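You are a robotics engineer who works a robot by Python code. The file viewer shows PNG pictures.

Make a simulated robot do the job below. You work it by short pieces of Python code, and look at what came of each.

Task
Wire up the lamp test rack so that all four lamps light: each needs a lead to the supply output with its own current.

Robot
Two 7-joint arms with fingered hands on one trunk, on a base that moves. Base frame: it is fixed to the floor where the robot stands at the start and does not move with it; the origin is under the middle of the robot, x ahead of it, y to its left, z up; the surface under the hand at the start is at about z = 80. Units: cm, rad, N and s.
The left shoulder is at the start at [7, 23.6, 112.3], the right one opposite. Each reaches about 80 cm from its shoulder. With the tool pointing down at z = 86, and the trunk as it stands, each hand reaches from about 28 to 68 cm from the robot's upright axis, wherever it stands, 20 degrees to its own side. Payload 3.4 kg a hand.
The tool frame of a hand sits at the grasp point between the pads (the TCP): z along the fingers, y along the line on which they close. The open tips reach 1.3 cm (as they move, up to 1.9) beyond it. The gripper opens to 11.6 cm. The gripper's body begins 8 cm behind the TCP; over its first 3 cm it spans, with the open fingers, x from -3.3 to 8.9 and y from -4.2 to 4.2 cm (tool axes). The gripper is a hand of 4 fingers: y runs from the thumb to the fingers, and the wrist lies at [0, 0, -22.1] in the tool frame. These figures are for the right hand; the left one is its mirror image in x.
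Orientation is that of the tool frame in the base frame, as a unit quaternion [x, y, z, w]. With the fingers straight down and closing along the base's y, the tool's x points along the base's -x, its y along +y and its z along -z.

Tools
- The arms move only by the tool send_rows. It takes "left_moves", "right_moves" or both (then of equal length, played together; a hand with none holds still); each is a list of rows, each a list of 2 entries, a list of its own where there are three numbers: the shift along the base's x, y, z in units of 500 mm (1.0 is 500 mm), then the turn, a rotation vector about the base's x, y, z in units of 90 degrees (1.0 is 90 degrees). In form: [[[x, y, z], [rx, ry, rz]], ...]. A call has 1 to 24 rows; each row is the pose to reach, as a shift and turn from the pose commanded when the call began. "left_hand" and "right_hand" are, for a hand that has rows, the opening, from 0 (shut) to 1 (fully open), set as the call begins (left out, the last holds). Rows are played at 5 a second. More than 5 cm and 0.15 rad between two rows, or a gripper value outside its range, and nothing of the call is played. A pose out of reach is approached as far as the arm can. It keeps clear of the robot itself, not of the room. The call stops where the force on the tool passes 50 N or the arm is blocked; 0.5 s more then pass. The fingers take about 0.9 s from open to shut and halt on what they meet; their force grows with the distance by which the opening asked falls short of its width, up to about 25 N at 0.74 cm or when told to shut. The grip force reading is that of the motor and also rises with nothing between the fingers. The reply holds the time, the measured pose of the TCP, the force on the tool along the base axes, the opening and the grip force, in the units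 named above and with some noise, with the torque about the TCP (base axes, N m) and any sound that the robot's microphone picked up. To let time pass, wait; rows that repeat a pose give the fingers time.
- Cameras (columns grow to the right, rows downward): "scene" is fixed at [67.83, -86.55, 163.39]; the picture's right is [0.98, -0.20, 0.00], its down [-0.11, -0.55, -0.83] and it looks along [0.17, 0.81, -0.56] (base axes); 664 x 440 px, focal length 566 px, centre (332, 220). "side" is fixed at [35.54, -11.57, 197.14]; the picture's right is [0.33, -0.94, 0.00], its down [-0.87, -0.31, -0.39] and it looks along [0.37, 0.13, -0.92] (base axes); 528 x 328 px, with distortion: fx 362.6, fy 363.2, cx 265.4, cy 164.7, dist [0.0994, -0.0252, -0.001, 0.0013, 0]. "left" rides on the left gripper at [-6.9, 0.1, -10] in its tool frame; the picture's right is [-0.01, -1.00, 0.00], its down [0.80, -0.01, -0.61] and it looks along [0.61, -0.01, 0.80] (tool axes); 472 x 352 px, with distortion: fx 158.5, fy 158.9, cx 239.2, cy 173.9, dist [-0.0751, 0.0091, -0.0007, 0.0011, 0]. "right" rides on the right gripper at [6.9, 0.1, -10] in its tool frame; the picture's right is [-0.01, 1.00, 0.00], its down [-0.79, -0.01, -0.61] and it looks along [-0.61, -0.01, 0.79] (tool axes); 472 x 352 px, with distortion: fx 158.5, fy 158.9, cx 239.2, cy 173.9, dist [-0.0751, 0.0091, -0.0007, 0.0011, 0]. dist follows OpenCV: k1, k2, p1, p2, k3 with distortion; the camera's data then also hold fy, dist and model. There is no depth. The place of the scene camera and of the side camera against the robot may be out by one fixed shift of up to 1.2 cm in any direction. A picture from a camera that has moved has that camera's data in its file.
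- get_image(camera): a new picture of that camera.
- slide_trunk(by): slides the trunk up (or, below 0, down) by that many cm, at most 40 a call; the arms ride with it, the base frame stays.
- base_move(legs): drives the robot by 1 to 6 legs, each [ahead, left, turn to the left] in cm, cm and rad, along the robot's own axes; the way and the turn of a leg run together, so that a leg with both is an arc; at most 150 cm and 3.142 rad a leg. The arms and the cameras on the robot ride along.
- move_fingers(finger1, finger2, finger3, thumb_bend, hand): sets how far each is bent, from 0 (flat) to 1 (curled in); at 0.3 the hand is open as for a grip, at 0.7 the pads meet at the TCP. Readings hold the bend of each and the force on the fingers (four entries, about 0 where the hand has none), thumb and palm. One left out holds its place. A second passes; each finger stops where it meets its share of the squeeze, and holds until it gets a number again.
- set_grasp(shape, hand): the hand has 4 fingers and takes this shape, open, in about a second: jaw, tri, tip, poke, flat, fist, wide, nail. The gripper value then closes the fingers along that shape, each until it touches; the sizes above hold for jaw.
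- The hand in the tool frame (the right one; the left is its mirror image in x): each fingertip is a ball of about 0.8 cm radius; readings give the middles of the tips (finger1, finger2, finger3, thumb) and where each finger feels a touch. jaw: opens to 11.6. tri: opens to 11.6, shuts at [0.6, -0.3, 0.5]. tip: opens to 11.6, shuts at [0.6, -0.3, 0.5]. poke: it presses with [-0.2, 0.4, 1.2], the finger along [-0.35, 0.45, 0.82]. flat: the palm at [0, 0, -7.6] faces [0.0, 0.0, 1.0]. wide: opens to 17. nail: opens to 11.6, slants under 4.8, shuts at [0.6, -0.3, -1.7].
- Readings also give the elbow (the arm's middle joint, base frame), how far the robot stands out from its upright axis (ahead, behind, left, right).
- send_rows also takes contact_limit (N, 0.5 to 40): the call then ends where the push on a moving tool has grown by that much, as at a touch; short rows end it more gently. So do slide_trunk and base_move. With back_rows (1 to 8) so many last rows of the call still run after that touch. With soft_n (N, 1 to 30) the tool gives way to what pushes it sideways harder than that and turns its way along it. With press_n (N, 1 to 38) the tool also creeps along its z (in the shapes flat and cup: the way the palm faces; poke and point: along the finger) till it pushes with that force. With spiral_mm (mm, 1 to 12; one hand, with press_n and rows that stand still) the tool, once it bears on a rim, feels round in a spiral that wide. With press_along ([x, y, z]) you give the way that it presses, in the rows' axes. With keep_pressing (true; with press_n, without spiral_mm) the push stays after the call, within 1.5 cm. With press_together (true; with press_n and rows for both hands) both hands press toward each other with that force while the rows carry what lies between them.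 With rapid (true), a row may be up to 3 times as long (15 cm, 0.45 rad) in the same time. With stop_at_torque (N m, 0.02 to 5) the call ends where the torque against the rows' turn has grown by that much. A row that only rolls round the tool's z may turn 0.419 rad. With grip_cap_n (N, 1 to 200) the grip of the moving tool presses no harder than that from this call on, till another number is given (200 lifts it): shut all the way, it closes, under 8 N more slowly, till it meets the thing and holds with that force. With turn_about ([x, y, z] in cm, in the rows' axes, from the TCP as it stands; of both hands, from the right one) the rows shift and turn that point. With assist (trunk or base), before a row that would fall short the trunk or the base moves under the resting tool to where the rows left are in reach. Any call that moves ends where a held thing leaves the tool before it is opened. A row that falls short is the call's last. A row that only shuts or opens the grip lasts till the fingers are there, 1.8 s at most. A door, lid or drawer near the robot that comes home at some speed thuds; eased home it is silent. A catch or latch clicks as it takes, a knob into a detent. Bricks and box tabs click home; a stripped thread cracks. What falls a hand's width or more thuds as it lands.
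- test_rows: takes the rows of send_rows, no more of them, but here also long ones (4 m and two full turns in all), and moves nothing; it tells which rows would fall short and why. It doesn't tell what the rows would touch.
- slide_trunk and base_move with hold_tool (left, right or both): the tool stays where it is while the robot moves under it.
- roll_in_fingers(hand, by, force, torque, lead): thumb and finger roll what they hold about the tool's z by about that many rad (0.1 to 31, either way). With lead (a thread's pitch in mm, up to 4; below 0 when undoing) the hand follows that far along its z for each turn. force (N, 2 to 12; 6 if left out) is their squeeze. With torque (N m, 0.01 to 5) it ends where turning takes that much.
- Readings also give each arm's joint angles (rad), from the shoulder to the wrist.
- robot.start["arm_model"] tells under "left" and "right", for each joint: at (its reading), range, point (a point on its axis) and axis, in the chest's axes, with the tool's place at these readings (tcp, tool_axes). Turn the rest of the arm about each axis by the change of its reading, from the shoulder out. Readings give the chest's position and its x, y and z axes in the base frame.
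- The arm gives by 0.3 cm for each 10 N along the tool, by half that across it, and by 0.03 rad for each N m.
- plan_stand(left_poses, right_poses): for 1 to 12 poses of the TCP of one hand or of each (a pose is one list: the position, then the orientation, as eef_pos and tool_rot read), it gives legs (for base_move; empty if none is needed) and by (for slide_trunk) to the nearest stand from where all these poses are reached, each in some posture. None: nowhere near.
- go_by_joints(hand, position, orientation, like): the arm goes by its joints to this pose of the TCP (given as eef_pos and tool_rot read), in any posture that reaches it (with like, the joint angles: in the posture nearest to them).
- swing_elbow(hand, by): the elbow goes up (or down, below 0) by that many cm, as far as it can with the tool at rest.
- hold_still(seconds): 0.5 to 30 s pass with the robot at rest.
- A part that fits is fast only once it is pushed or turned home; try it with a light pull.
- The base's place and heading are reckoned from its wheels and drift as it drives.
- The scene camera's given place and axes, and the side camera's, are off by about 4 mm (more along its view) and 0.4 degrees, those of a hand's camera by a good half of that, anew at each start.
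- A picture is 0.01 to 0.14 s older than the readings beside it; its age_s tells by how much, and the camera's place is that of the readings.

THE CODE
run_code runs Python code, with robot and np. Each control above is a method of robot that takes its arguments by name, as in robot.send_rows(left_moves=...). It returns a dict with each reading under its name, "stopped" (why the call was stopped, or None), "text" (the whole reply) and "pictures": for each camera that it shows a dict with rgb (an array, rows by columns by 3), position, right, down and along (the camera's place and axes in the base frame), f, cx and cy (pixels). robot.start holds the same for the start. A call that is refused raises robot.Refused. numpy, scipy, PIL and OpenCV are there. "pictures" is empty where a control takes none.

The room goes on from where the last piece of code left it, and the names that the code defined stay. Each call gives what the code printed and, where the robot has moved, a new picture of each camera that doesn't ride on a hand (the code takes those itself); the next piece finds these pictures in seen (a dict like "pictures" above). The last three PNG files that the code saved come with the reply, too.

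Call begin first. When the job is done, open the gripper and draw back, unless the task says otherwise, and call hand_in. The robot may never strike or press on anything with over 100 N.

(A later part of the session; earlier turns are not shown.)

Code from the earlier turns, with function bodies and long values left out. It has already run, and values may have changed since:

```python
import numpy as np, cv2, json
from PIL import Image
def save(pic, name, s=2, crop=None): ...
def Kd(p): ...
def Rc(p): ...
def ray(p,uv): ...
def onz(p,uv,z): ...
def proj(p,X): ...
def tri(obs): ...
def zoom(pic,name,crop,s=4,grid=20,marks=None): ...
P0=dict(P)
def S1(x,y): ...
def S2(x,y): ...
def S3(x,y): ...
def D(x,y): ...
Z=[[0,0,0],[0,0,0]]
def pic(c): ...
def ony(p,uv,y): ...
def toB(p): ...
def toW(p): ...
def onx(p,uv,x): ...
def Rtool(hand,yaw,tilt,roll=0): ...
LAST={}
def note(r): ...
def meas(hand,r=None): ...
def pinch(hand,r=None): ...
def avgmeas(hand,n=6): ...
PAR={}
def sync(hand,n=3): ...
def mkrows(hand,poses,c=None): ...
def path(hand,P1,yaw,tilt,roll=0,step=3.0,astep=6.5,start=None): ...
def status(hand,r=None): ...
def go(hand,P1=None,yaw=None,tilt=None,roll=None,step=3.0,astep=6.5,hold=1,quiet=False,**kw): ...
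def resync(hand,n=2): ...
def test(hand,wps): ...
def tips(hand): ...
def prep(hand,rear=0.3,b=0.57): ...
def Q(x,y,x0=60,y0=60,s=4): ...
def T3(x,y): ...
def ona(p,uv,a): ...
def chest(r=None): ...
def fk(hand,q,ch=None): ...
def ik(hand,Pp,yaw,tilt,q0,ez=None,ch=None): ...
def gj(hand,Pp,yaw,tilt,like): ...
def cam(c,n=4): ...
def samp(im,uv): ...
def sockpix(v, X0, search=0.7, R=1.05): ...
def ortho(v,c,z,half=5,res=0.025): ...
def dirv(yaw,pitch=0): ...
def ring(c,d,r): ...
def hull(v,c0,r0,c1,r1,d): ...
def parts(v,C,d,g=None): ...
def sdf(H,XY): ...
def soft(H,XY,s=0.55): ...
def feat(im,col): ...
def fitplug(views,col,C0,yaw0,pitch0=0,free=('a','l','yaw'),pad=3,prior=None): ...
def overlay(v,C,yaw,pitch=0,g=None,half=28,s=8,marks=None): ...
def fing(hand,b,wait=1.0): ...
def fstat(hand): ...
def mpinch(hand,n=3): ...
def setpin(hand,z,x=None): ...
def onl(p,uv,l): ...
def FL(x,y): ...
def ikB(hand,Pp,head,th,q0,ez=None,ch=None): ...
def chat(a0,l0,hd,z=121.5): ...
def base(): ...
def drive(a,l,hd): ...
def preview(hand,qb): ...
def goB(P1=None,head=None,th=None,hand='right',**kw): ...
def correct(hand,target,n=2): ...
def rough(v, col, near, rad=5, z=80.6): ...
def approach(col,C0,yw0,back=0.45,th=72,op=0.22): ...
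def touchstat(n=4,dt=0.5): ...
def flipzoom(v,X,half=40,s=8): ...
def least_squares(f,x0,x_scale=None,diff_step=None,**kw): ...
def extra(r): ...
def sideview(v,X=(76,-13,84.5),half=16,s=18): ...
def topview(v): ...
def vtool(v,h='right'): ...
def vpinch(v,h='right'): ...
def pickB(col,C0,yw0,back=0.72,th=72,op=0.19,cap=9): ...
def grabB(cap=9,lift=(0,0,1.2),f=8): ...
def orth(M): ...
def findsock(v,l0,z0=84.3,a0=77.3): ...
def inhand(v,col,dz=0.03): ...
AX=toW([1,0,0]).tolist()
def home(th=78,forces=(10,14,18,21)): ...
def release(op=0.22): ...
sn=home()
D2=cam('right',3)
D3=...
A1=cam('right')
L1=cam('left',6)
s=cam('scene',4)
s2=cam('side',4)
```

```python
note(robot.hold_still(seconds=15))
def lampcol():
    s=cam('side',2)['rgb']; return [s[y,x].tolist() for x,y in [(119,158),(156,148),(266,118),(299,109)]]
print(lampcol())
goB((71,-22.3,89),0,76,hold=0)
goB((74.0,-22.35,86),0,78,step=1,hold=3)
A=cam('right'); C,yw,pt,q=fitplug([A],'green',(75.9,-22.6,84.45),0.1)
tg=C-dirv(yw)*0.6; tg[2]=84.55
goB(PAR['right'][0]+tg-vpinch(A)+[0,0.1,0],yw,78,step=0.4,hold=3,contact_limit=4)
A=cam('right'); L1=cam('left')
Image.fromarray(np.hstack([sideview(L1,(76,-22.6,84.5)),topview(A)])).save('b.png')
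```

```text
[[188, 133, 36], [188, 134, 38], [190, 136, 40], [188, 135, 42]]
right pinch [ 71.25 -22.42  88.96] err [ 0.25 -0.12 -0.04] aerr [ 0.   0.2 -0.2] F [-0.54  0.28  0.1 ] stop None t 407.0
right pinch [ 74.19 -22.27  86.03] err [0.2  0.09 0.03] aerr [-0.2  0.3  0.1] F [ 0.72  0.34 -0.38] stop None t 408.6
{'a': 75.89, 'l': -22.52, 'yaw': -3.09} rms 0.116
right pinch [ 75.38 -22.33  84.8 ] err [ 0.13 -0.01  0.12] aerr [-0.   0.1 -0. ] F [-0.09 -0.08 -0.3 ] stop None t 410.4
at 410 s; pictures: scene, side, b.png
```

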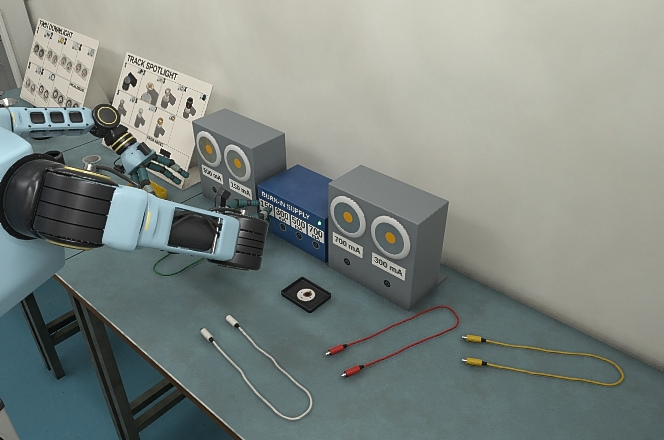

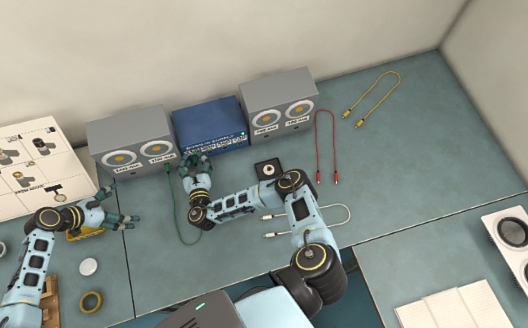

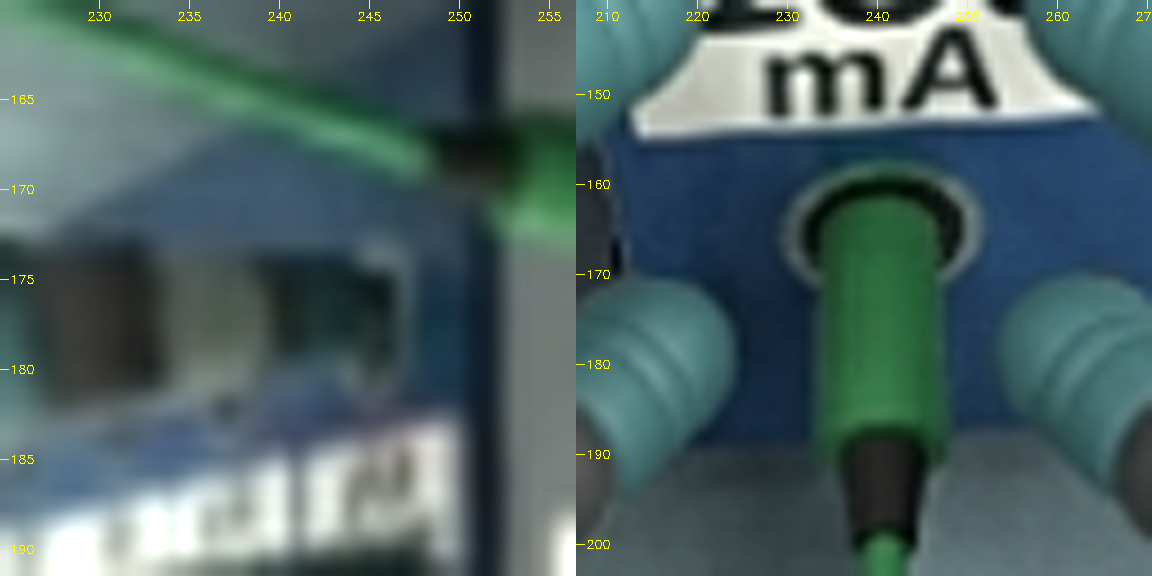

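```python
go('right',PAR['right'][0]+[-0.15,-0.05,-0.17],step=0.2,hold=2)
r=note(robot.send_rows(right_moves=[Z]*6,right_hand=0.0,grip_cap_n=16)); fstat('right'); print(extra(r))
ims=[topview(cam('right',3))]
r=note(robot.send_rows(right_moves=[Z]*10,press_n=4,press_along=toW([-1,0,0]).tolist())); print('pull',pinch('right'),extra(r),lampcol()); fstat('right')
ims.append(topview(cam('right',3)))
for f in (15,24):
    r=note(robot.send_rows(right_moves=[Z]*12,press_n=f,press_along=AX)); print(f,pinch('right'),extra(r),lampcol()); fstat('right')
ims.append(topview(cam('right',3)))
Image.fromarray(np.hstack(ims)).save('b.png')
resync('right',1)
```

```text
right pinch [ 75.25 -22.35  84.4 ] err [ 0.14  0.03 -0.11] aerr [-0.   0.1 -0. ] F [ 0.03  0.37 -0.09] stop None t 411.3
tips [-1.95  1.16  0.4  -1.87 -1.04  0.39] bend [0.7, 0.67, 0.68, 0.7] ff [0.0, 13.6, 13.3, 0.1, 0.0, 0.0] touch [None, [-1.93, 0.68, 0.45], [-1.91, -0.56, 0.42], None] F [ 0.47 -0.24  0.04]
[]
pull [ 75.27 -22.38  84.35] [] [[188, 132, 36], [188, 134, 36], [188, 136, 40], [188, 135, 40]]
tips [-1.95  1.16  0.4  -1.87 -1.04  0.39] bend [0.7, 0.67, 0.68, 0.7] ff [0.0, 13.2, 13.1, 0.0, 0.0, 0.1] touch [None, [-1.88, 0.7, 0.41], [-1.84, -0.62, 0.37], None] F [ 3.77 -0.49  0.47]
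15 [ 75.45 -22.42  84.47] [] [[188, 132, 36], [187, 134, 36], [189, 136, 40], [188, 136, 41]]
tips [-1.86  1.29  0.41 -1.87 -0.92  0.33] bend [0.7, 0.67, 0.7, 0.7] ff [0.0, 19.7, 16.7, 0.0, 0.0, 0.0] touch [None, [-1.94, 0.77, 0.37], [-1.9, -0.51, 0.24], None] F [-12.73  -2.22   1.58]
24 [ 75.64 -22.47  84.41] [] [[187, 132, 36], [188, 134, 36], [188, 136, 40], [188, 136, 42]]
tips [-1.86  1.29  0.41 -1.87 -0.92  0.33] bend [0.7, 0.67, 0.7, 0.7] ff [0.1, 20.7, 16.8, 0.1, 0.0, 0.0] touch [None, [-1.92, 0.91, 0.36], [-1.89, -0.43, 0.26], None] F [-22.1   -3.41   2.01]
at 422 s; pictures: scene, side, b.png
```

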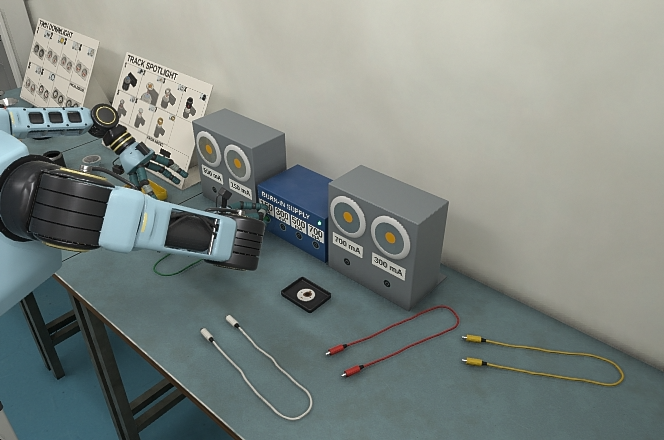

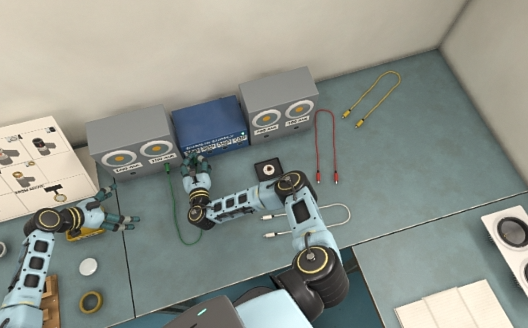

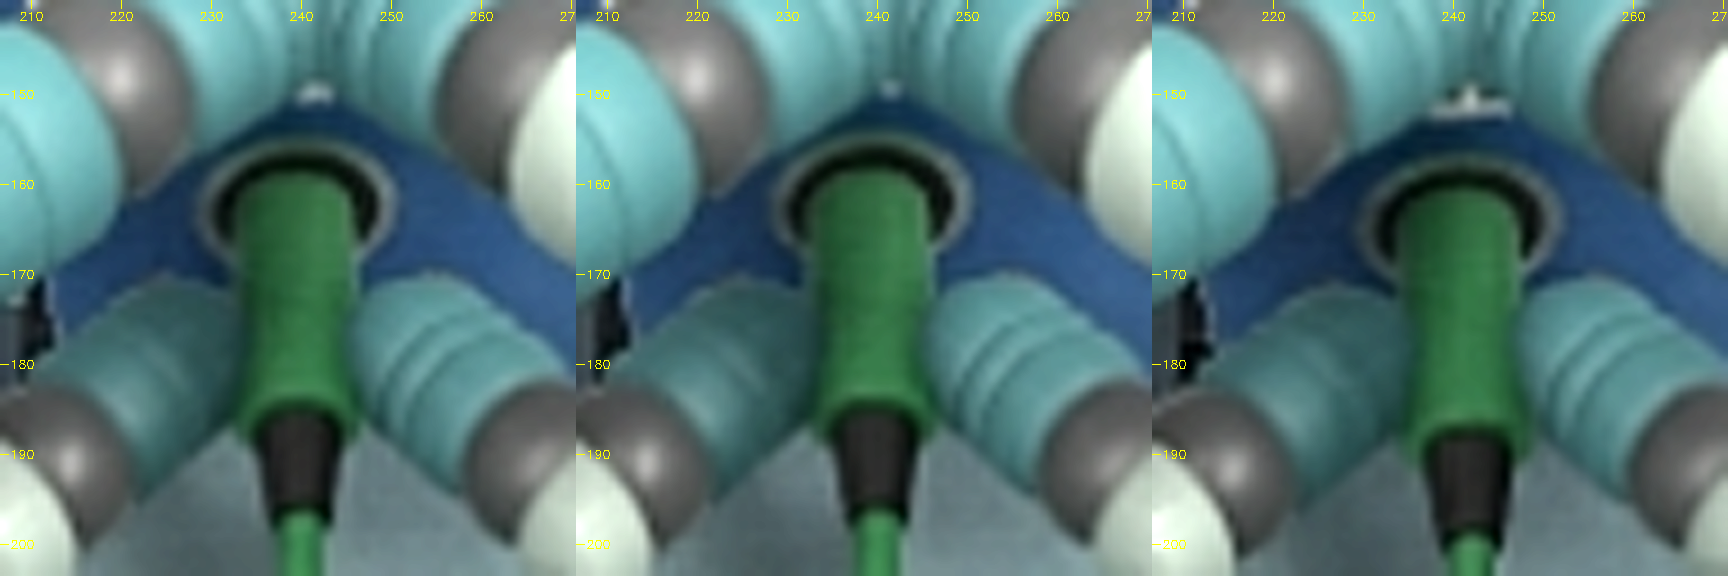

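```python
def release(op=0.22):
    r=note(robot.send_rows(right_moves=[Z]*6,press_n=1.5,press_along=AX)); print('unload',toB(r.get('right_mean force',r['right_ft_force'])),extra(r))
    note(robot.send_rows(right_moves=[Z]*5,right_hand=op)); resync('right',1)
    goB(PAR['right'][0]+[-2.0,0,1.0],0,72,step=0.7,hold=2); resync('right',1)
release()
goB((70.5,-22.3,89),0,76,hold=0,quiet=True)
goB((70.5,-13.0,89),0,76,hold=0,quiet=True)
goB((74.0,-13.0,86),0,78,step=1,hold=3)
A=cam('right'); C,yw,pt,q=fitplug([A],'green',(75.8,-13.15,84.45),0.1)
tg=C-dirv(yw)*0.7; tg[2]=84.45
goB(PAR['right'][0]+tg-vpinch(A)+[0,0.05,0],yw,78,step=0.4,hold=3,contact_limit=4)
A=cam('right'); L1=cam('left')
Image.fromarray(np.hstack([sideview(L1,(76,-13.1,84.5)),topview(A)])).save('b.png')
```

```text
unload [-17.    -3.07   1.47] ['stopped in row 4 (right hand): the held thing left the tool; the commanded pose is now the measured one']
right pinch [ 73.54 -22.35  85.51] err [0.25 0.09 0.19] aerr [ 0.2 -0.1 -0.2] F [-0.45 -0.11  0.18] stop None t 427.0
right pinch [ 73.95 -12.87  85.75] err [-0.06  0.14 -0.25] aerr [-0.3 -0.2  0.2] F [ 0.39  0.38 -0.36] stop None t 432.1
{'a': 75.91, 'l': -13.17, 'yaw': -2.36} rms 0.095
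right pinch [ 75.36 -13.25  84.67] err [ 0.14 -0.1  -0.08] aerr [-0.4  0.1 -0.3] F [ 0.51 -0.19  0.27] stop None t 433.9
at 434 s; pictures: scene, side, b.png
```

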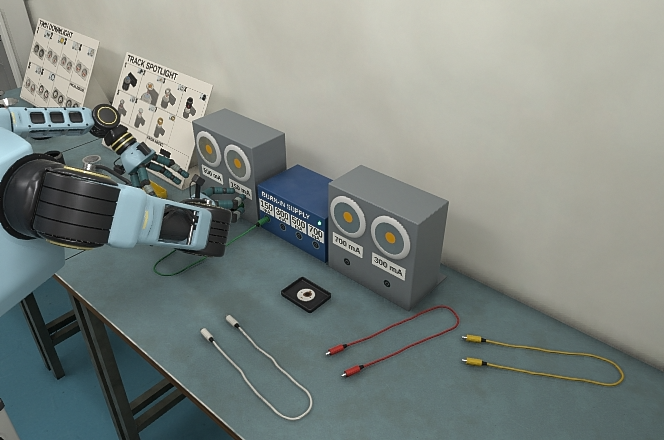

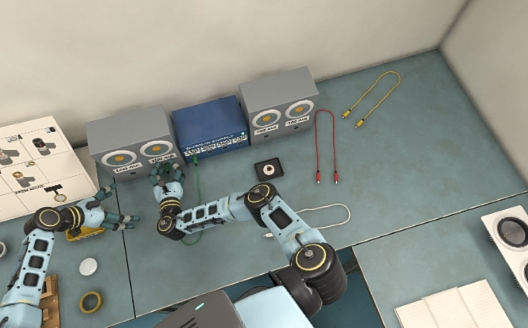

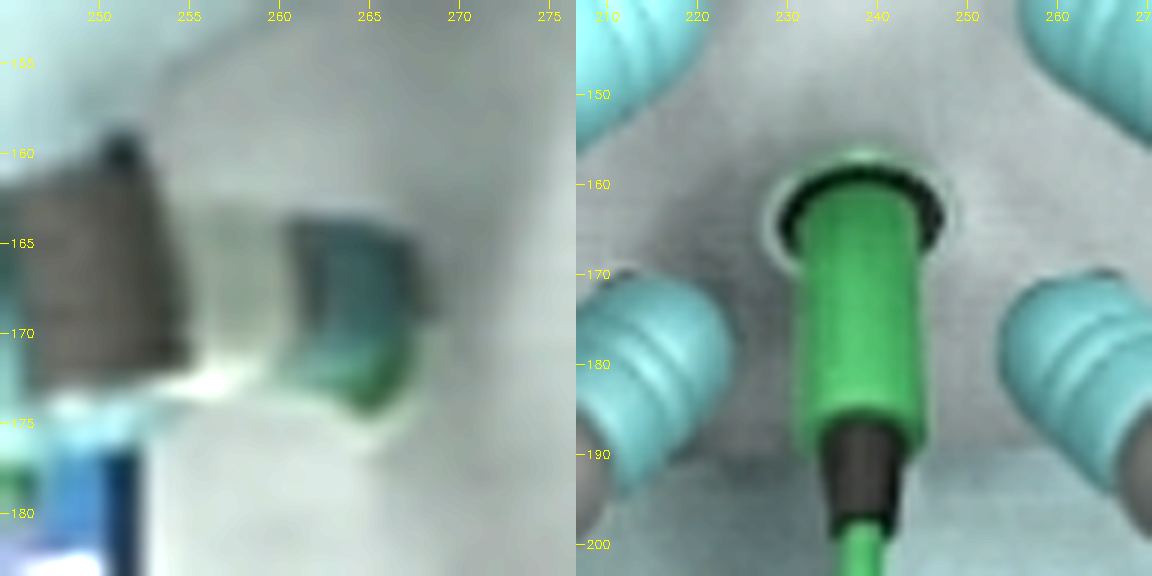

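```python
go('right',PAR['right'][0]+[-0.05,0.1,0.0],step=0.2,hold=2)
r=note(robot.send_rows(right_moves=[Z]*6,right_hand=0.0,grip_cap_n=16)); fstat('right'); print(extra(r))
ims=[topview(cam('right',3))]
r=note(robot.send_rows(right_moves=[Z]*10,press_n=4,press_along=toW([-1,0,0]).tolist())); print('pull',pinch('right'),extra(r),lampcol()); fstat('right')
ims.append(topview(cam('right',3)))
for f in (15,24):
    r=note(robot.send_rows(right_moves=[Z]*12,press_n=f,press_along=AX)); print(f,pinch('right'),extra(r),lampcol()); fstat('right')
ims.append(topview(cam('right',3)))
Image.fromarray(np.hstack(ims)).save('b.png')
resync('right',1)
```

```text
right pinch [ 75.28 -12.85  84.6 ] err [ 0.12  0.19 -0.15] aerr [-0.4  0.1 -0.3] F [-0.22  0.03  0.  ] stop None t 434.6
tips [-1.87  1.27  0.44 -1.98 -0.92  0.49] bend [0.71, 0.67, 0.69, 0.71] ff [0.1, 14.6, 14.7, 0.1, 0.1, 0.0] touch [None, [-1.93, 0.83, 0.54], [-1.97, -0.54, 0.46], None] F [ 0.09 -0.22  0.28]
[]
pull [ 75.22 -13.19  84.59] [] [[186, 132, 35], [186, 132, 35], [188, 135, 39], [188, 135, 41]]
tips [-1.91  1.16  0.42 -1.98 -0.92  0.49] bend [0.71, 0.67, 0.69, 0.71] ff [0.0, 13.7, 15.4, 0.1, 0.0, 0.0] touch [None, [-2.04, 0.78, 0.56], [-2.06, -0.5, 0.45], None] F [3.25 0.98 0.96]
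15 [ 75.55 -12.94  84.73] [] [[186, 130, 34], [186, 132, 34], [189, 136, 39], [190, 136, 43]]
tips [-1.96  1.33  0.47 -1.89 -0.89  0.4 ] bend [0.71, 0.67, 0.69, 0.71] ff [0.0, 19.2, 16.7, 0.0, 0.1, 0.0] touch [None, [-2.02, 0.79, 0.46], [-2.03, -0.5, 0.5], None] F [-13.05  -1.68   1.75]
24 [ 75.58 -12.92  84.73] [] [[186, 132, 36], [184, 130, 34], [189, 136, 40], [188, 136, 42]]
tips [-1.96  1.33  0.47 -1.89 -0.89  0.4 ] bend [0.71, 0.67, 0.7, 0.72] ff [0.0, 19.6, 16.4, 0.0, 0.0, 0.0] touch [None, [-1.96, 0.86, 0.51], [-1.98, -0.36, 0.41], None] F [-22.66  -3.85   1.7 ]
at 445 s; pictures: scene, side, b.png
```

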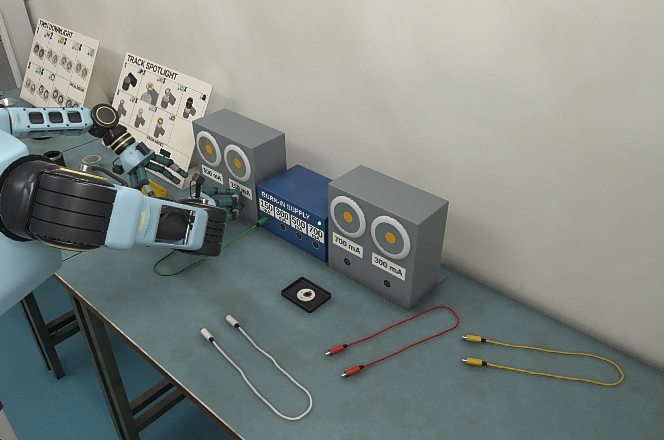

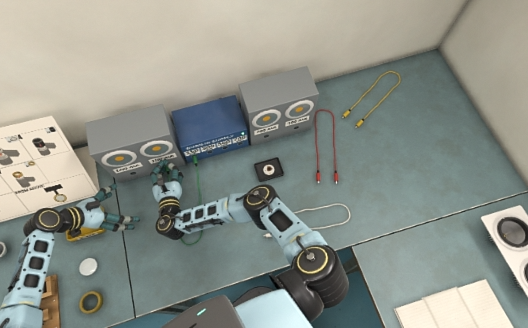

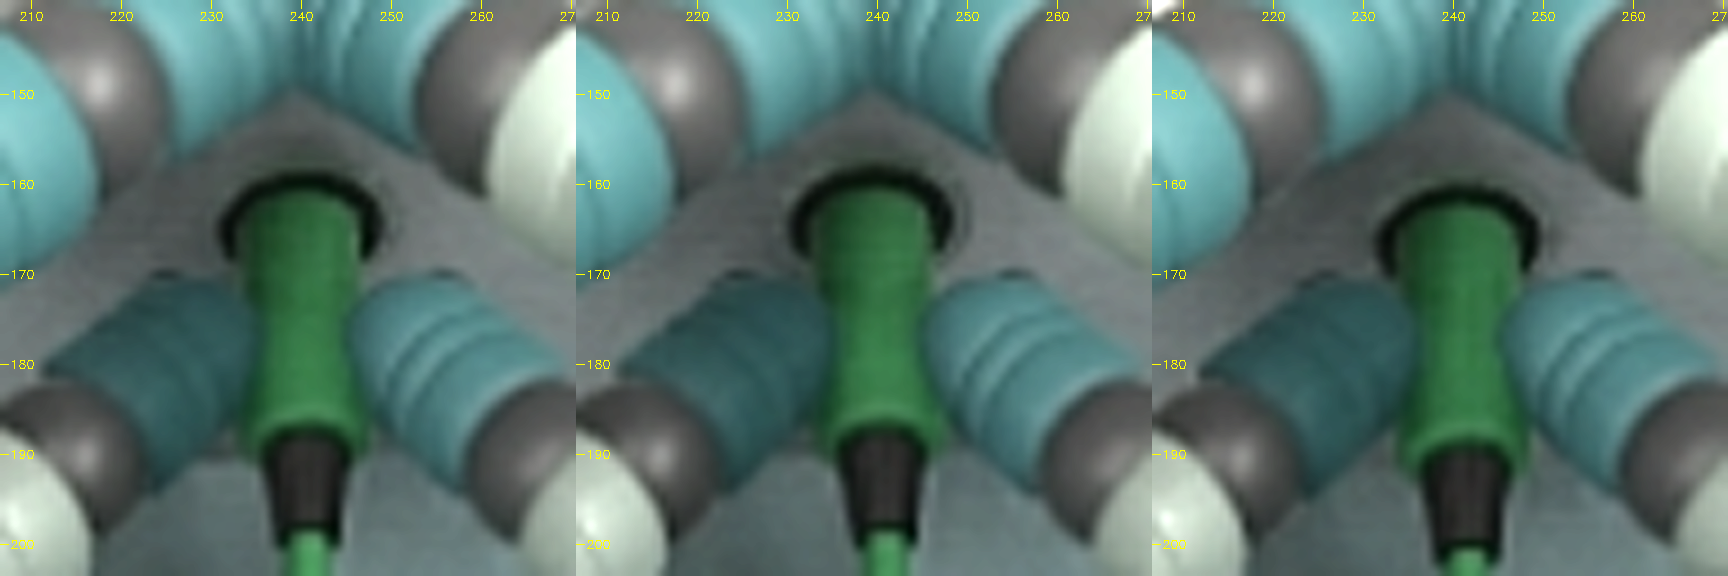

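```python
release()
goB((70,-13,89),0,72,hold=0,quiet=True)
goB((66,-24,92),20,68,hold=1); print(base())
def testB(wps): test('right',[(p,h+180,-t) for p,h,t in wps])
testB([((58,-34,90),55,66),((50.5,-40,85),82,70),((50.5,-40,80.7),82,72)])
testB([((58,-34,90),55,66),((45,-39,85),82,70),((45,-39,80.7),82,72)])
```

```text
unload [-8.92 -1.54  2.52] []
right pinch [ 73.54 -13.08  85.54] err [ 0.26  0.17 -0.08] aerr [-0.1  0.  -0.3] F [-0.35 -0.12  0.07] stop None t 450.7
right pinch [ 66.02 -24.22  92.09] err [ 0.04 -0.22  0.09] aerr [-0.2  0.4  0.2] F [0.54 0.22 0.2 ] stop None t 454.7
(np.float64(11.977871526210993), np.float64(-23.85125979275694), np.float64(20.27613401472431))
4 every row is in reach
right fingertips at the last pose, as now bent (base frame): [[65.6, 0.5, 84.4], [66.3, -0.6, 80.8], [62.5, -2.6, 80.8], [62.0, -1.6, 84.3]]
5 every row is in reach
right fingertips at the last pose, as now bent (base frame): [[60.6, -2.0, 84.4], [61.3, -3.2, 80.8], [57.6, -5.1, 80.8], [57.0, -4.1, 84.3]]
at 455 s; pictures: scene, side
```

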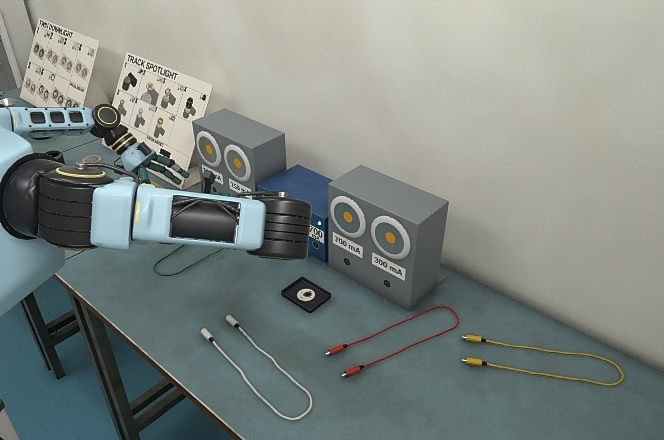

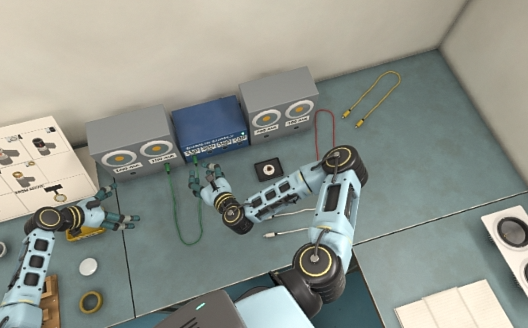

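```python
goB((58,-34,91),55,66,hold=0); print(LAST['r']['right_joint angles'],toB(LAST['r']['right_elbow']))
goB((50,-41,86),80,70,hold=3); print(LAST['r']['right_joint angles'],toB(LAST['r']['right_elbow']))
A1=cam('right'); o=rough(A1,'white',(49,-39.5),7); print(o)
Image.fromarray(ortho(A1,(49,-39.5),80.6,7,0.025)).save('b.png'); save(A1,'a.png',2)
```

```text
right pinch [ 57.96 -34.19  91.04] err [-0.04 -0.18  0.04] aerr [-0.1  0.2  0.3] F [-0.28 -0.54  0.2 ] stop None t 456.6
[1.155, 1.756, -1.988, 2.316, -1.634, -0.237, -2.025] [ 33.67 -70.57 121.36]
right pinch [ 49.86 -41.03  86.05] err [-0.13 -0.02  0.05] aerr [-0.3  0.2  0.2] F [-1.   -0.55 -0.21] stop None t 458.2
[0.707, 1.744, -1.801, 1.969, -2.824, -0.799, -1.166] [ 34.15 -70.4  122.59]
[(array([ 50.87, -39.23,  80.6 ]), np.float64(87.35484407997116), 1.2725000000000002)]
at 458 s; pictures: scene, side, b.png, a.png
```

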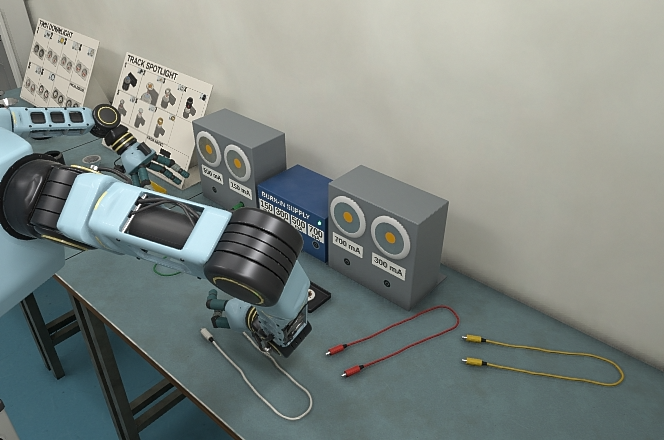

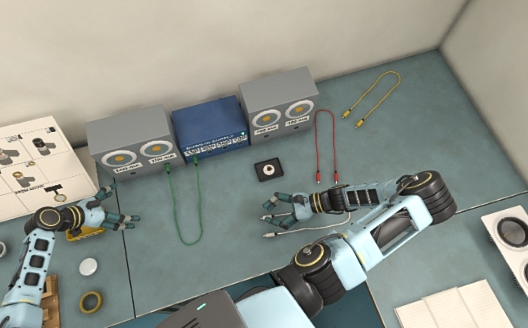

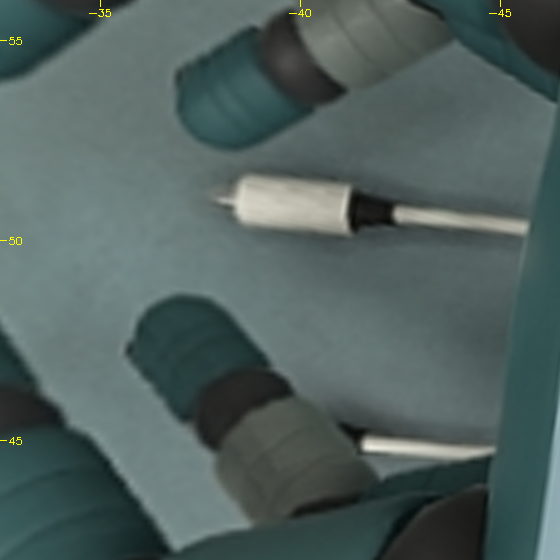

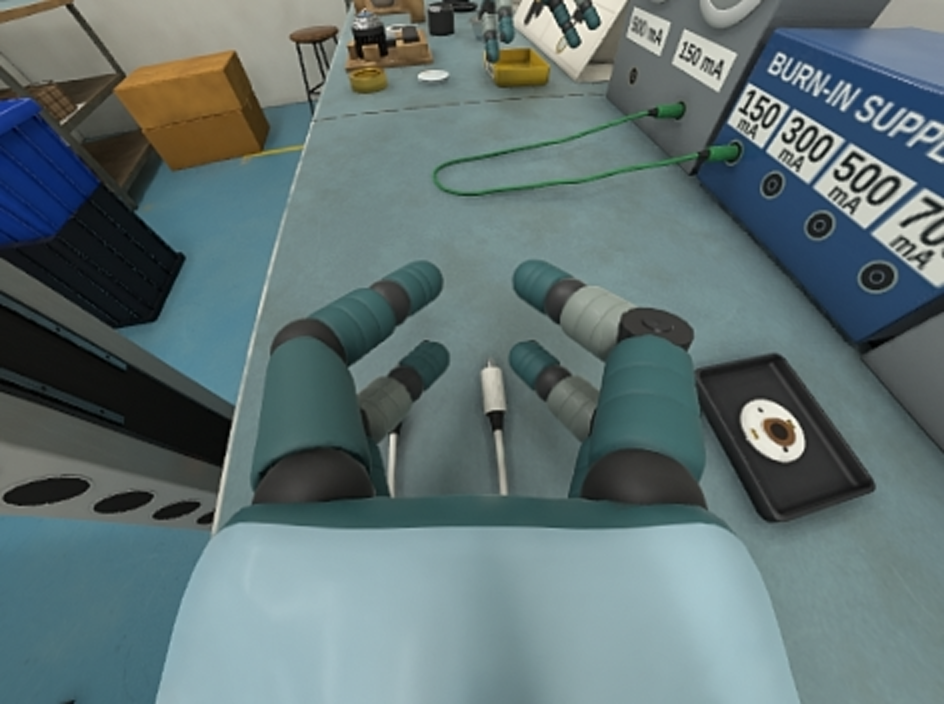

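```python
C,yw,pt,q=fitplug([A1],'white',(50.85,-39.8,80.55),86,free=('a','l','yaw','rb','Lb'))
C,yw,ims=pickB('white',C,yw)
print(LAST['r']['right_joint angles'])
Image.fromarray(np.hstack(ims)).save('b.png')
```

```text
{'a': 50.87, 'l': -39.94, 'yaw': 84.99, 'rb': 0.58, 'Lb': 2.78} rms 0.13
{'a': 50.81, 'l': -40.03, 'yaw': 85.26} rms 0.147
{'a': 50.84, 'l': -40.11, 'yaw': 85.3} rms 0.166
trim [-0.18 -0.03 -0.37] 0.04151488184889729
right pinch [ 50.77 -40.93  81.23] err [-0.02 -0.15  0.06] aerr [-0.2  0.5  0. ] F [ 0.11 -0.4   0.03] stop None t 461.8
tips [-1.93  2.14  0.39 -1.84 -2.19  0.51] bend [0.61, 0.61, 0.61, 0.61] ff [0.0, 0.0, 0.0, 0.0, 0.0, 0.0] touch None F [ 0.11 -0.4   0.03]
[0.668, 1.52, -1.808, 1.696, -2.836, -0.935, -1.185]
at 462 s; pictures: scene, side, b.png
```

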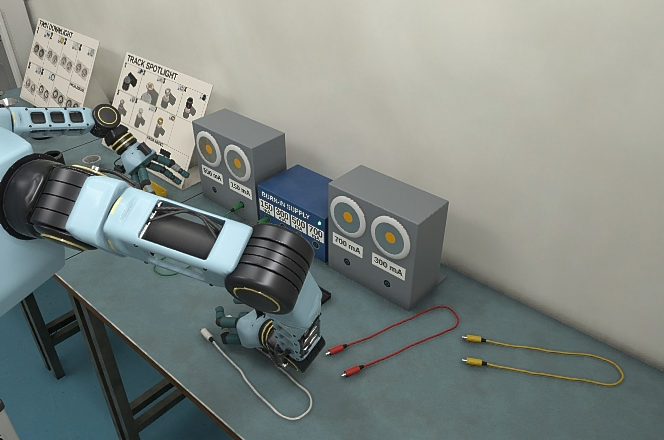

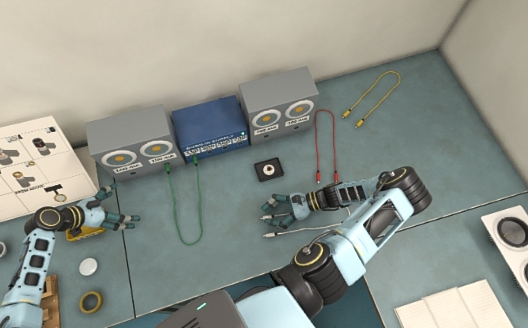

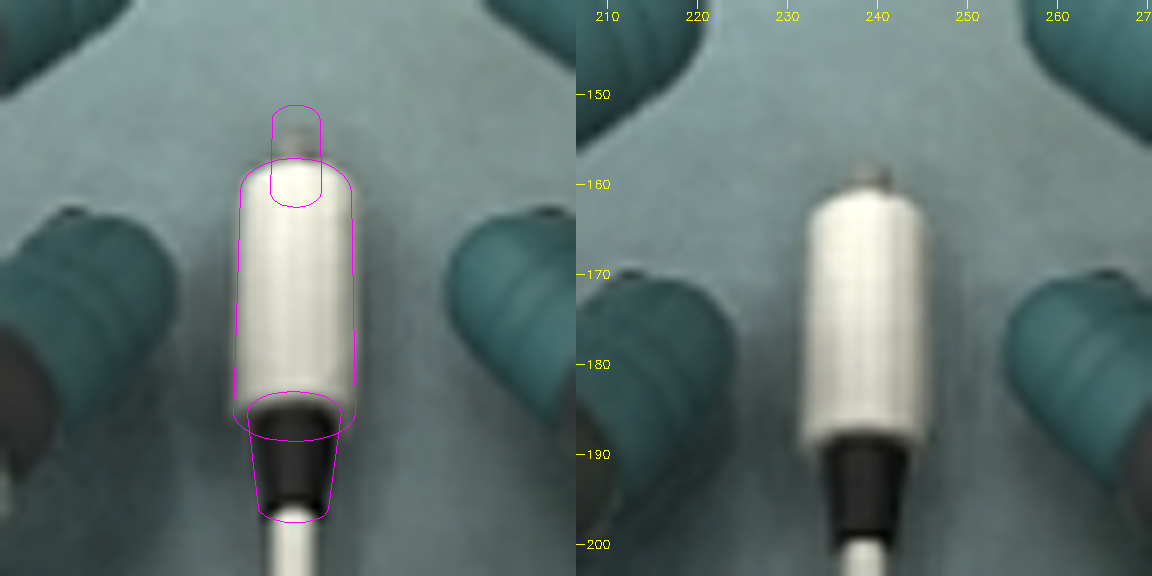

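```python
def carry(wps,step=1.2,astep=3.5):
    for i,(p,h) in enumerate(wps):
        r=goB(p,h,72,step=step,astep=astep,hold=3 if i==len(wps)-1 else 0,quiet=True)
        t=r.get('right_touch')
        print(p,h,'touch',t and t[1:3],'F',toB(r['right_ft_force']),'q',r['right_joint angles'])
        if r['stopped'] or not t or t[1] is None: return False
    return True
if grabB():
    if carry([((53,-35,85),72),((58,-31,86),45),((64,-32,85.5),18),((68.8,-33.1,84.6),0)]):
        touchstat(2); D1=cam('right'); X,s=findsock(D1,-33.2); C,yw,tip=inhand(D1,'white')
        Image.fromarray(np.hstack([zoom(D1,None,(170,80,310,210),5)])).save('b.png')
```

```text
[ 50.88 -40.84  80.8 ] []
tips [-1.87  2.11  0.42 -1.84 -2.19  0.51] bend [0.61, 0.61, 0.61, 0.61] ff [0.1, 6.5, 1.6, 0.0, 0.0, 0.0] touch [None, [-2.32, 2.24, 1.33], [-2.42, -2.27, 1.25], None] F [ 0.12 -0.97  5.37]
[ 50.9  -40.85  80.64] []
tips [-1.84  1.37  0.53 -1.87 -0.99  0.46] bend [0.71, 0.66, 0.69, 0.71] ff [0.0, 15.3, 11.0, 0.0, 0.0, 0.1] touch [None, [-2.14, 1.12, 0.9], [-2.03, -0.6, 0.65], None] F [0.82 0.13 7.93]
right pinch [ 50.65 -40.86  82.08] err [-0.24  0.   -0.06] aerr [-0.3  0.3  0. ] F [-0.21 -0.07  0.1 ] stop None t 467.7
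t 469.3 touch [-1.9   0.86  0.52 -1.88 -0.37  0.5 ] tips [-1.84  1.37  0.53 -1.87 -0.99  0.46] f [9.6  9.57]
(53, -35, 85) 72 touch [[-1.86, 0.81, 0.5], [-1.93, -0.39, 0.48]] F [-0.74 -0.32  0.2 ] q [0.681, 1.583, -1.763, 2.009, -2.449, -0.628, -1.445]
(58, -31, 86) 45 touch [[-1.91, 0.79, 0.48], [-1.91, -0.44, 0.6]] F [-0.54  0.28  0.3 ] q [0.642, 1.429, -1.719, 2.201, -1.257, -0.712, -2.44]
(64, -32, 85.5) 18 touch [[-1.95, 0.8, 0.46], [-1.87, -0.39, 0.5]] F [-0.44  0.08 -0.4 ] q [0.691, 1.189, -1.681, 2.149, -0.738, -1.161, -2.709]
(68.8, -33.1, 84.6) 0 touch [[-1.88, 0.82, 0.48], [-1.91, -0.4, 0.61]] F [ 0.08 -0.56  0.2 ] q [0.7, 0.99, -1.573, 1.977, -0.513, -1.401, -2.742]
t 479.0 touch [-1.92  0.78  0.54 -1.87 -0.41  0.53] tips [-1.84  1.37  0.53 -1.87 -0.99  0.46] f [9.35 9.45]
socket [239.88 119.11] [ 77.3  -33.33  84.36] 0.03
{'a': 69.47, 'l': -33.44, 'yaw': 0.16} rms 0.293
pinch [ 68.76 -33.21  84.36] C-pinch [ 0.71 -0.23  0.03] yaw-hd 0.2 tip [ 71.82 -33.43  84.39]
at 479 s; pictures: scene, side, b.png
```

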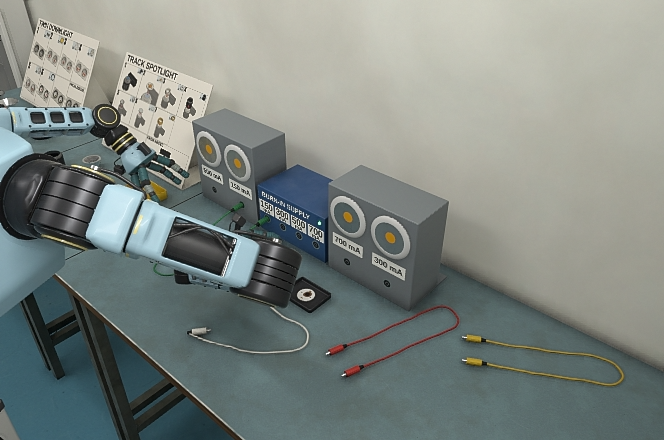

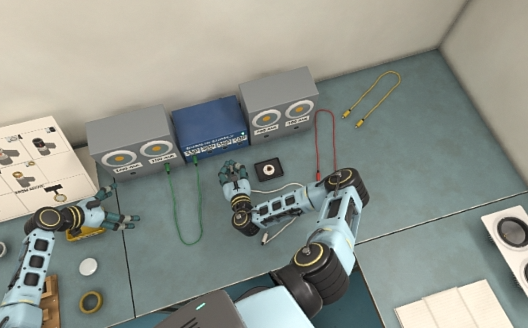

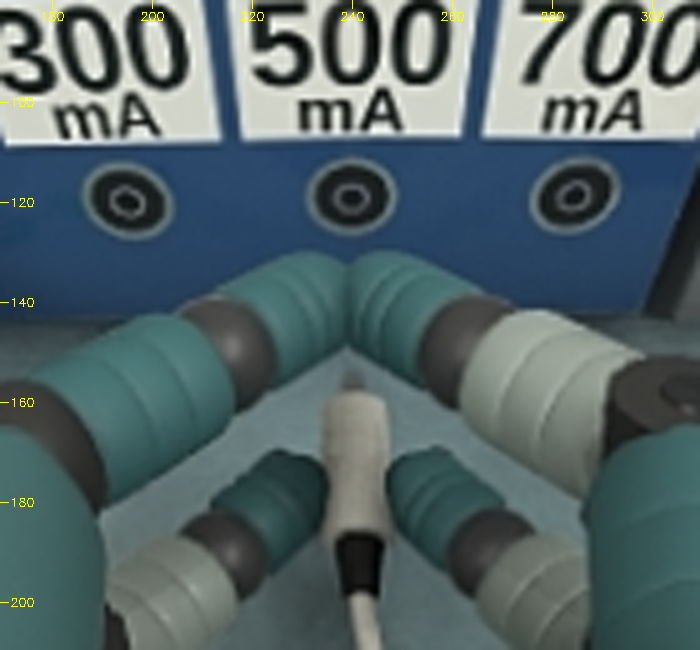

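```python
goB(PAR['right'][0]+[4.7,0.08,0.17],0,72,step=0.8,hold=3); touchstat(1)
L1=cam('left',6); D2=cam('right'); C,yw,tip=inhand(D2,'white')
Image.fromarray(np.hstack([sideview(L1,(76,-33.3,84.6),half=12,s=24),topview(D2)])).save('b.png')
print(proj(L1,[(77.15,-33.3,84.8),(76.2,-33.3,84.8)]))
```

```text
right pinch [ 73.6  -33.02  84.73] err [ 0.11  0.01 -0.04] aerr [-0.3  0.1  0.1] F [0.3  0.13 0.14] stop None t 480.9
t 481.4 touch [-1.88  0.82  0.45 -1.86 -0.44  0.47] tips [-1.84  1.37  0.53 -1.87 -0.99  0.46] f [9.4 9.4]
{'a': 74.22, 'l': -33.32, 'yaw': 1.0} rms 0.211
pinch [ 73.57 -33.13  84.54] C-pinch [ 0.65 -0.19  0.03] yaw-hd 1.1 tip [ 76.56 -33.28  84.57]
[[231.28 182.89]
 [228.36 182.71]]
at 481 s; pictures: scene, side, b.png
```

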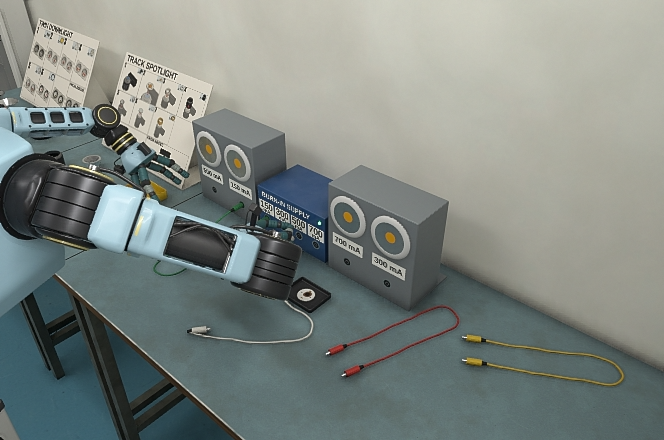

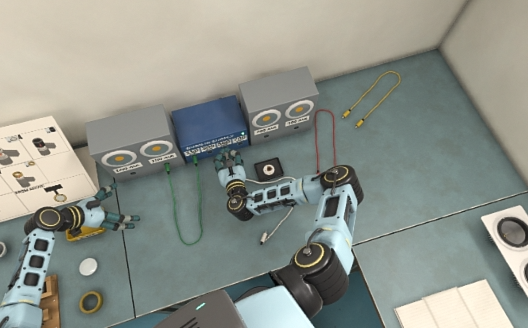

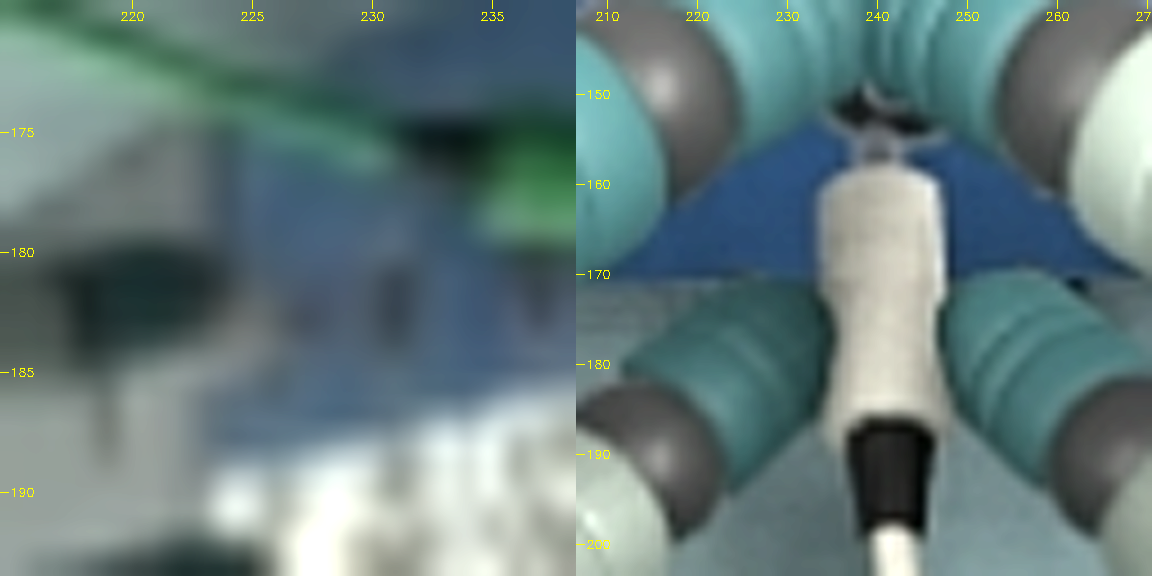

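```python
goB(PAR['right'][0]+[0.3,-0.09,-0.08],-1.2,72,step=0.2,hold=2)
r=go('right',PAR['right'][0]+[1.3,0,0],step=0.1,hold=1,contact_limit=5.0); fstat('right')
D2=cam('right',3)
Image.fromarray(topview(D2)).save('b.png')
```

```text
right pinch [ 73.86 -33.1   84.62] err [ 0.07  0.02 -0.07] aerr [-0.3  0.3  0.1] F [-0.09 -0.02  0.22] stop None t 482.3
right pinch [ 74.86 -33.16  84.51] err [-0.22 -0.03 -0.18] aerr [-0.4  0.5 -0.2] F [-0.4 -0.2  0.6] stop stopped in row 14 (right hand): the force on the tool changed by as much as was asked; the commanded pose now lies on the row's line, as far along as the tool got t 485.6
['time_s: 485.6', "right joints allow a turn about the tool's z of: [6.283, -0.698]", "stopped in row 14 (right hand): the force on the tool changed by as much as was asked; the commanded pose now lies on the row's line, as far along as the tool got"]
tips [-1.84  1.37  0.53 -1.87 -0.99  0.46] bend [0.71, 0.66, 0.69, 0.71] ff [0.0, 10.4, 9.6, 0.0, 0.0, 0.0] touch [None, [-1.93, 0.96, 0.4], [-1.89, -0.41, 0.48], None] F [-0.41 -0.87  0.36]
at 487 s; pictures: scene, side, b.png
```

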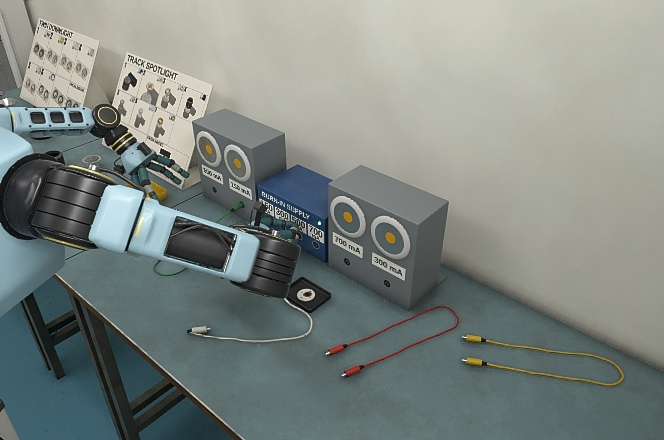

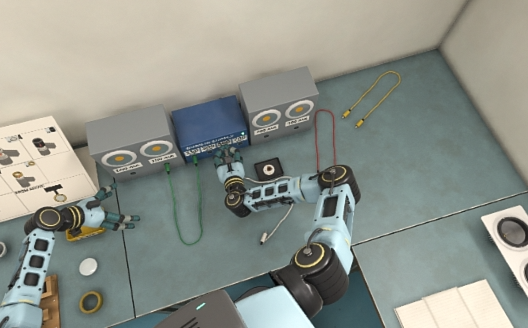

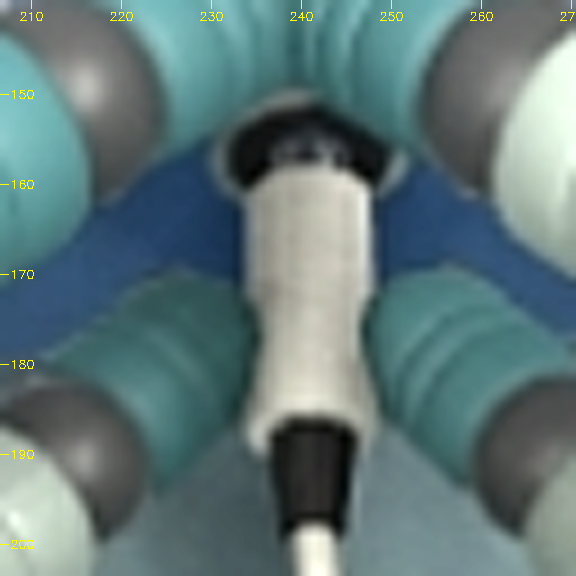

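```python
sn=home(); print(sn)
D2=cam('right',3)
if sn:
    release(); D3=cam('right',3)
    Image.fromarray(np.hstack([topview(D2),topview(D3)])).save('b.png')
    goB(PAR['right'][0]+[-3,0,5],0,72,step=1.5,hold=0)
    goB((60,-36,93),40,62,hold=0)
    goB((48,-40,92),75,60,hold=3); print(LAST['r']['right_joint angles'])
    A1=cam('right'); save(A1,'a.png',2); Image.fromarray(ortho(A1,(47,-39),80.6,8,0.025)).save('c.png')
else: Image.fromarray(topview(D2)).save('b.png')
```

```text
right pinch [ 74.82 -33.14  84.68] err [-0.13  0.    0.18] aerr [0.2 0.2 0.1] F [-2.54 -1.21 -2.  ] stop None t 488.2
tips [-1.84  1.37  0.53 -1.87 -0.99  0.46] bend [0.71, 0.66, 0.69, 0.71] ff [0.0, 10.8, 9.3, 0.1, 0.1, 0.1] touch [None, [-1.94, 0.9, 0.48], [-1.87, -0.32, 0.45], None] F [-2.54 -1.21 -2.  ]
10 [ 75.05 -33.05  84.43] []
tips [-1.84  1.37  0.53 -1.86 -0.93  0.45] bend [0.71, 0.66, 0.69, 0.71] ff [0.0, 12.8, 10.4, 0.0, 0.1, 0.1] touch [None, [-1.92, 0.95, 0.5], [-1.86, -0.36, 0.44], None] F [-7.2  -1.64 -1.02]
14 [ 75.31 -33.07  84.41] []
tips [-1.84  1.37  0.53 -1.87 -0.87  0.44] bend [0.71, 0.66, 0.69, 0.71] ff [0.1, 13.6, 11.4, 0.0, 0.0, 0.0] touch [None, [-1.96, 0.82, 0.56], [-1.93, -0.37, 0.39], None] F [-11.82  -1.58  -0.36]
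18 [ 75.68 -33.11  84.42] ['heard: snap']
tips [-1.84  1.37  0.53 -1.87 -0.87  0.44] bend [0.71, 0.65, 0.7, 0.71] ff [0.1, 13.8, 11.2, 0.1, 0.0, 0.0] touch [None, [-1.9, 0.89, 0.55], [-1.8, -0.4, 0.42], None] F [-14.3   -1.58  -0.14]
True
unload [-7.91 -1.56 -0.04] []
right pinch [ 73.66 -33.15  85.63] err [ 0.06 -0.    0.12] aerr [-0.  -0.2  0.1] F [ 0.04 -0.15  0.79] stop None t 500.2
right pinch [ 70.77 -32.97  90.49] err [ 0.12  0.19 -0.12] aerr [0.  0.  0.1] F [-0.52 -0.86  0.6 ] stop None t 502.2
right pinch [ 60.03 -35.87  92.8 ] err [ 0.03  0.13 -0.2 ] aerr [-0.1  0.1 -0.2] F [-0.12  0.34 -1.4 ] stop None t 504.3
right pinch [ 47.89 -39.86  91.92] err [-0.1   0.15 -0.09] aerr [-0.2  0.2 -0.2] F [-1.   -0.08 -0.11] stop None t 506.4
[0.321, 2.077, -1.391, 2.375, -2.592, -0.55, -1.25]
at 506 s; pictures: scene, side, b.png, a.png, c.png
```

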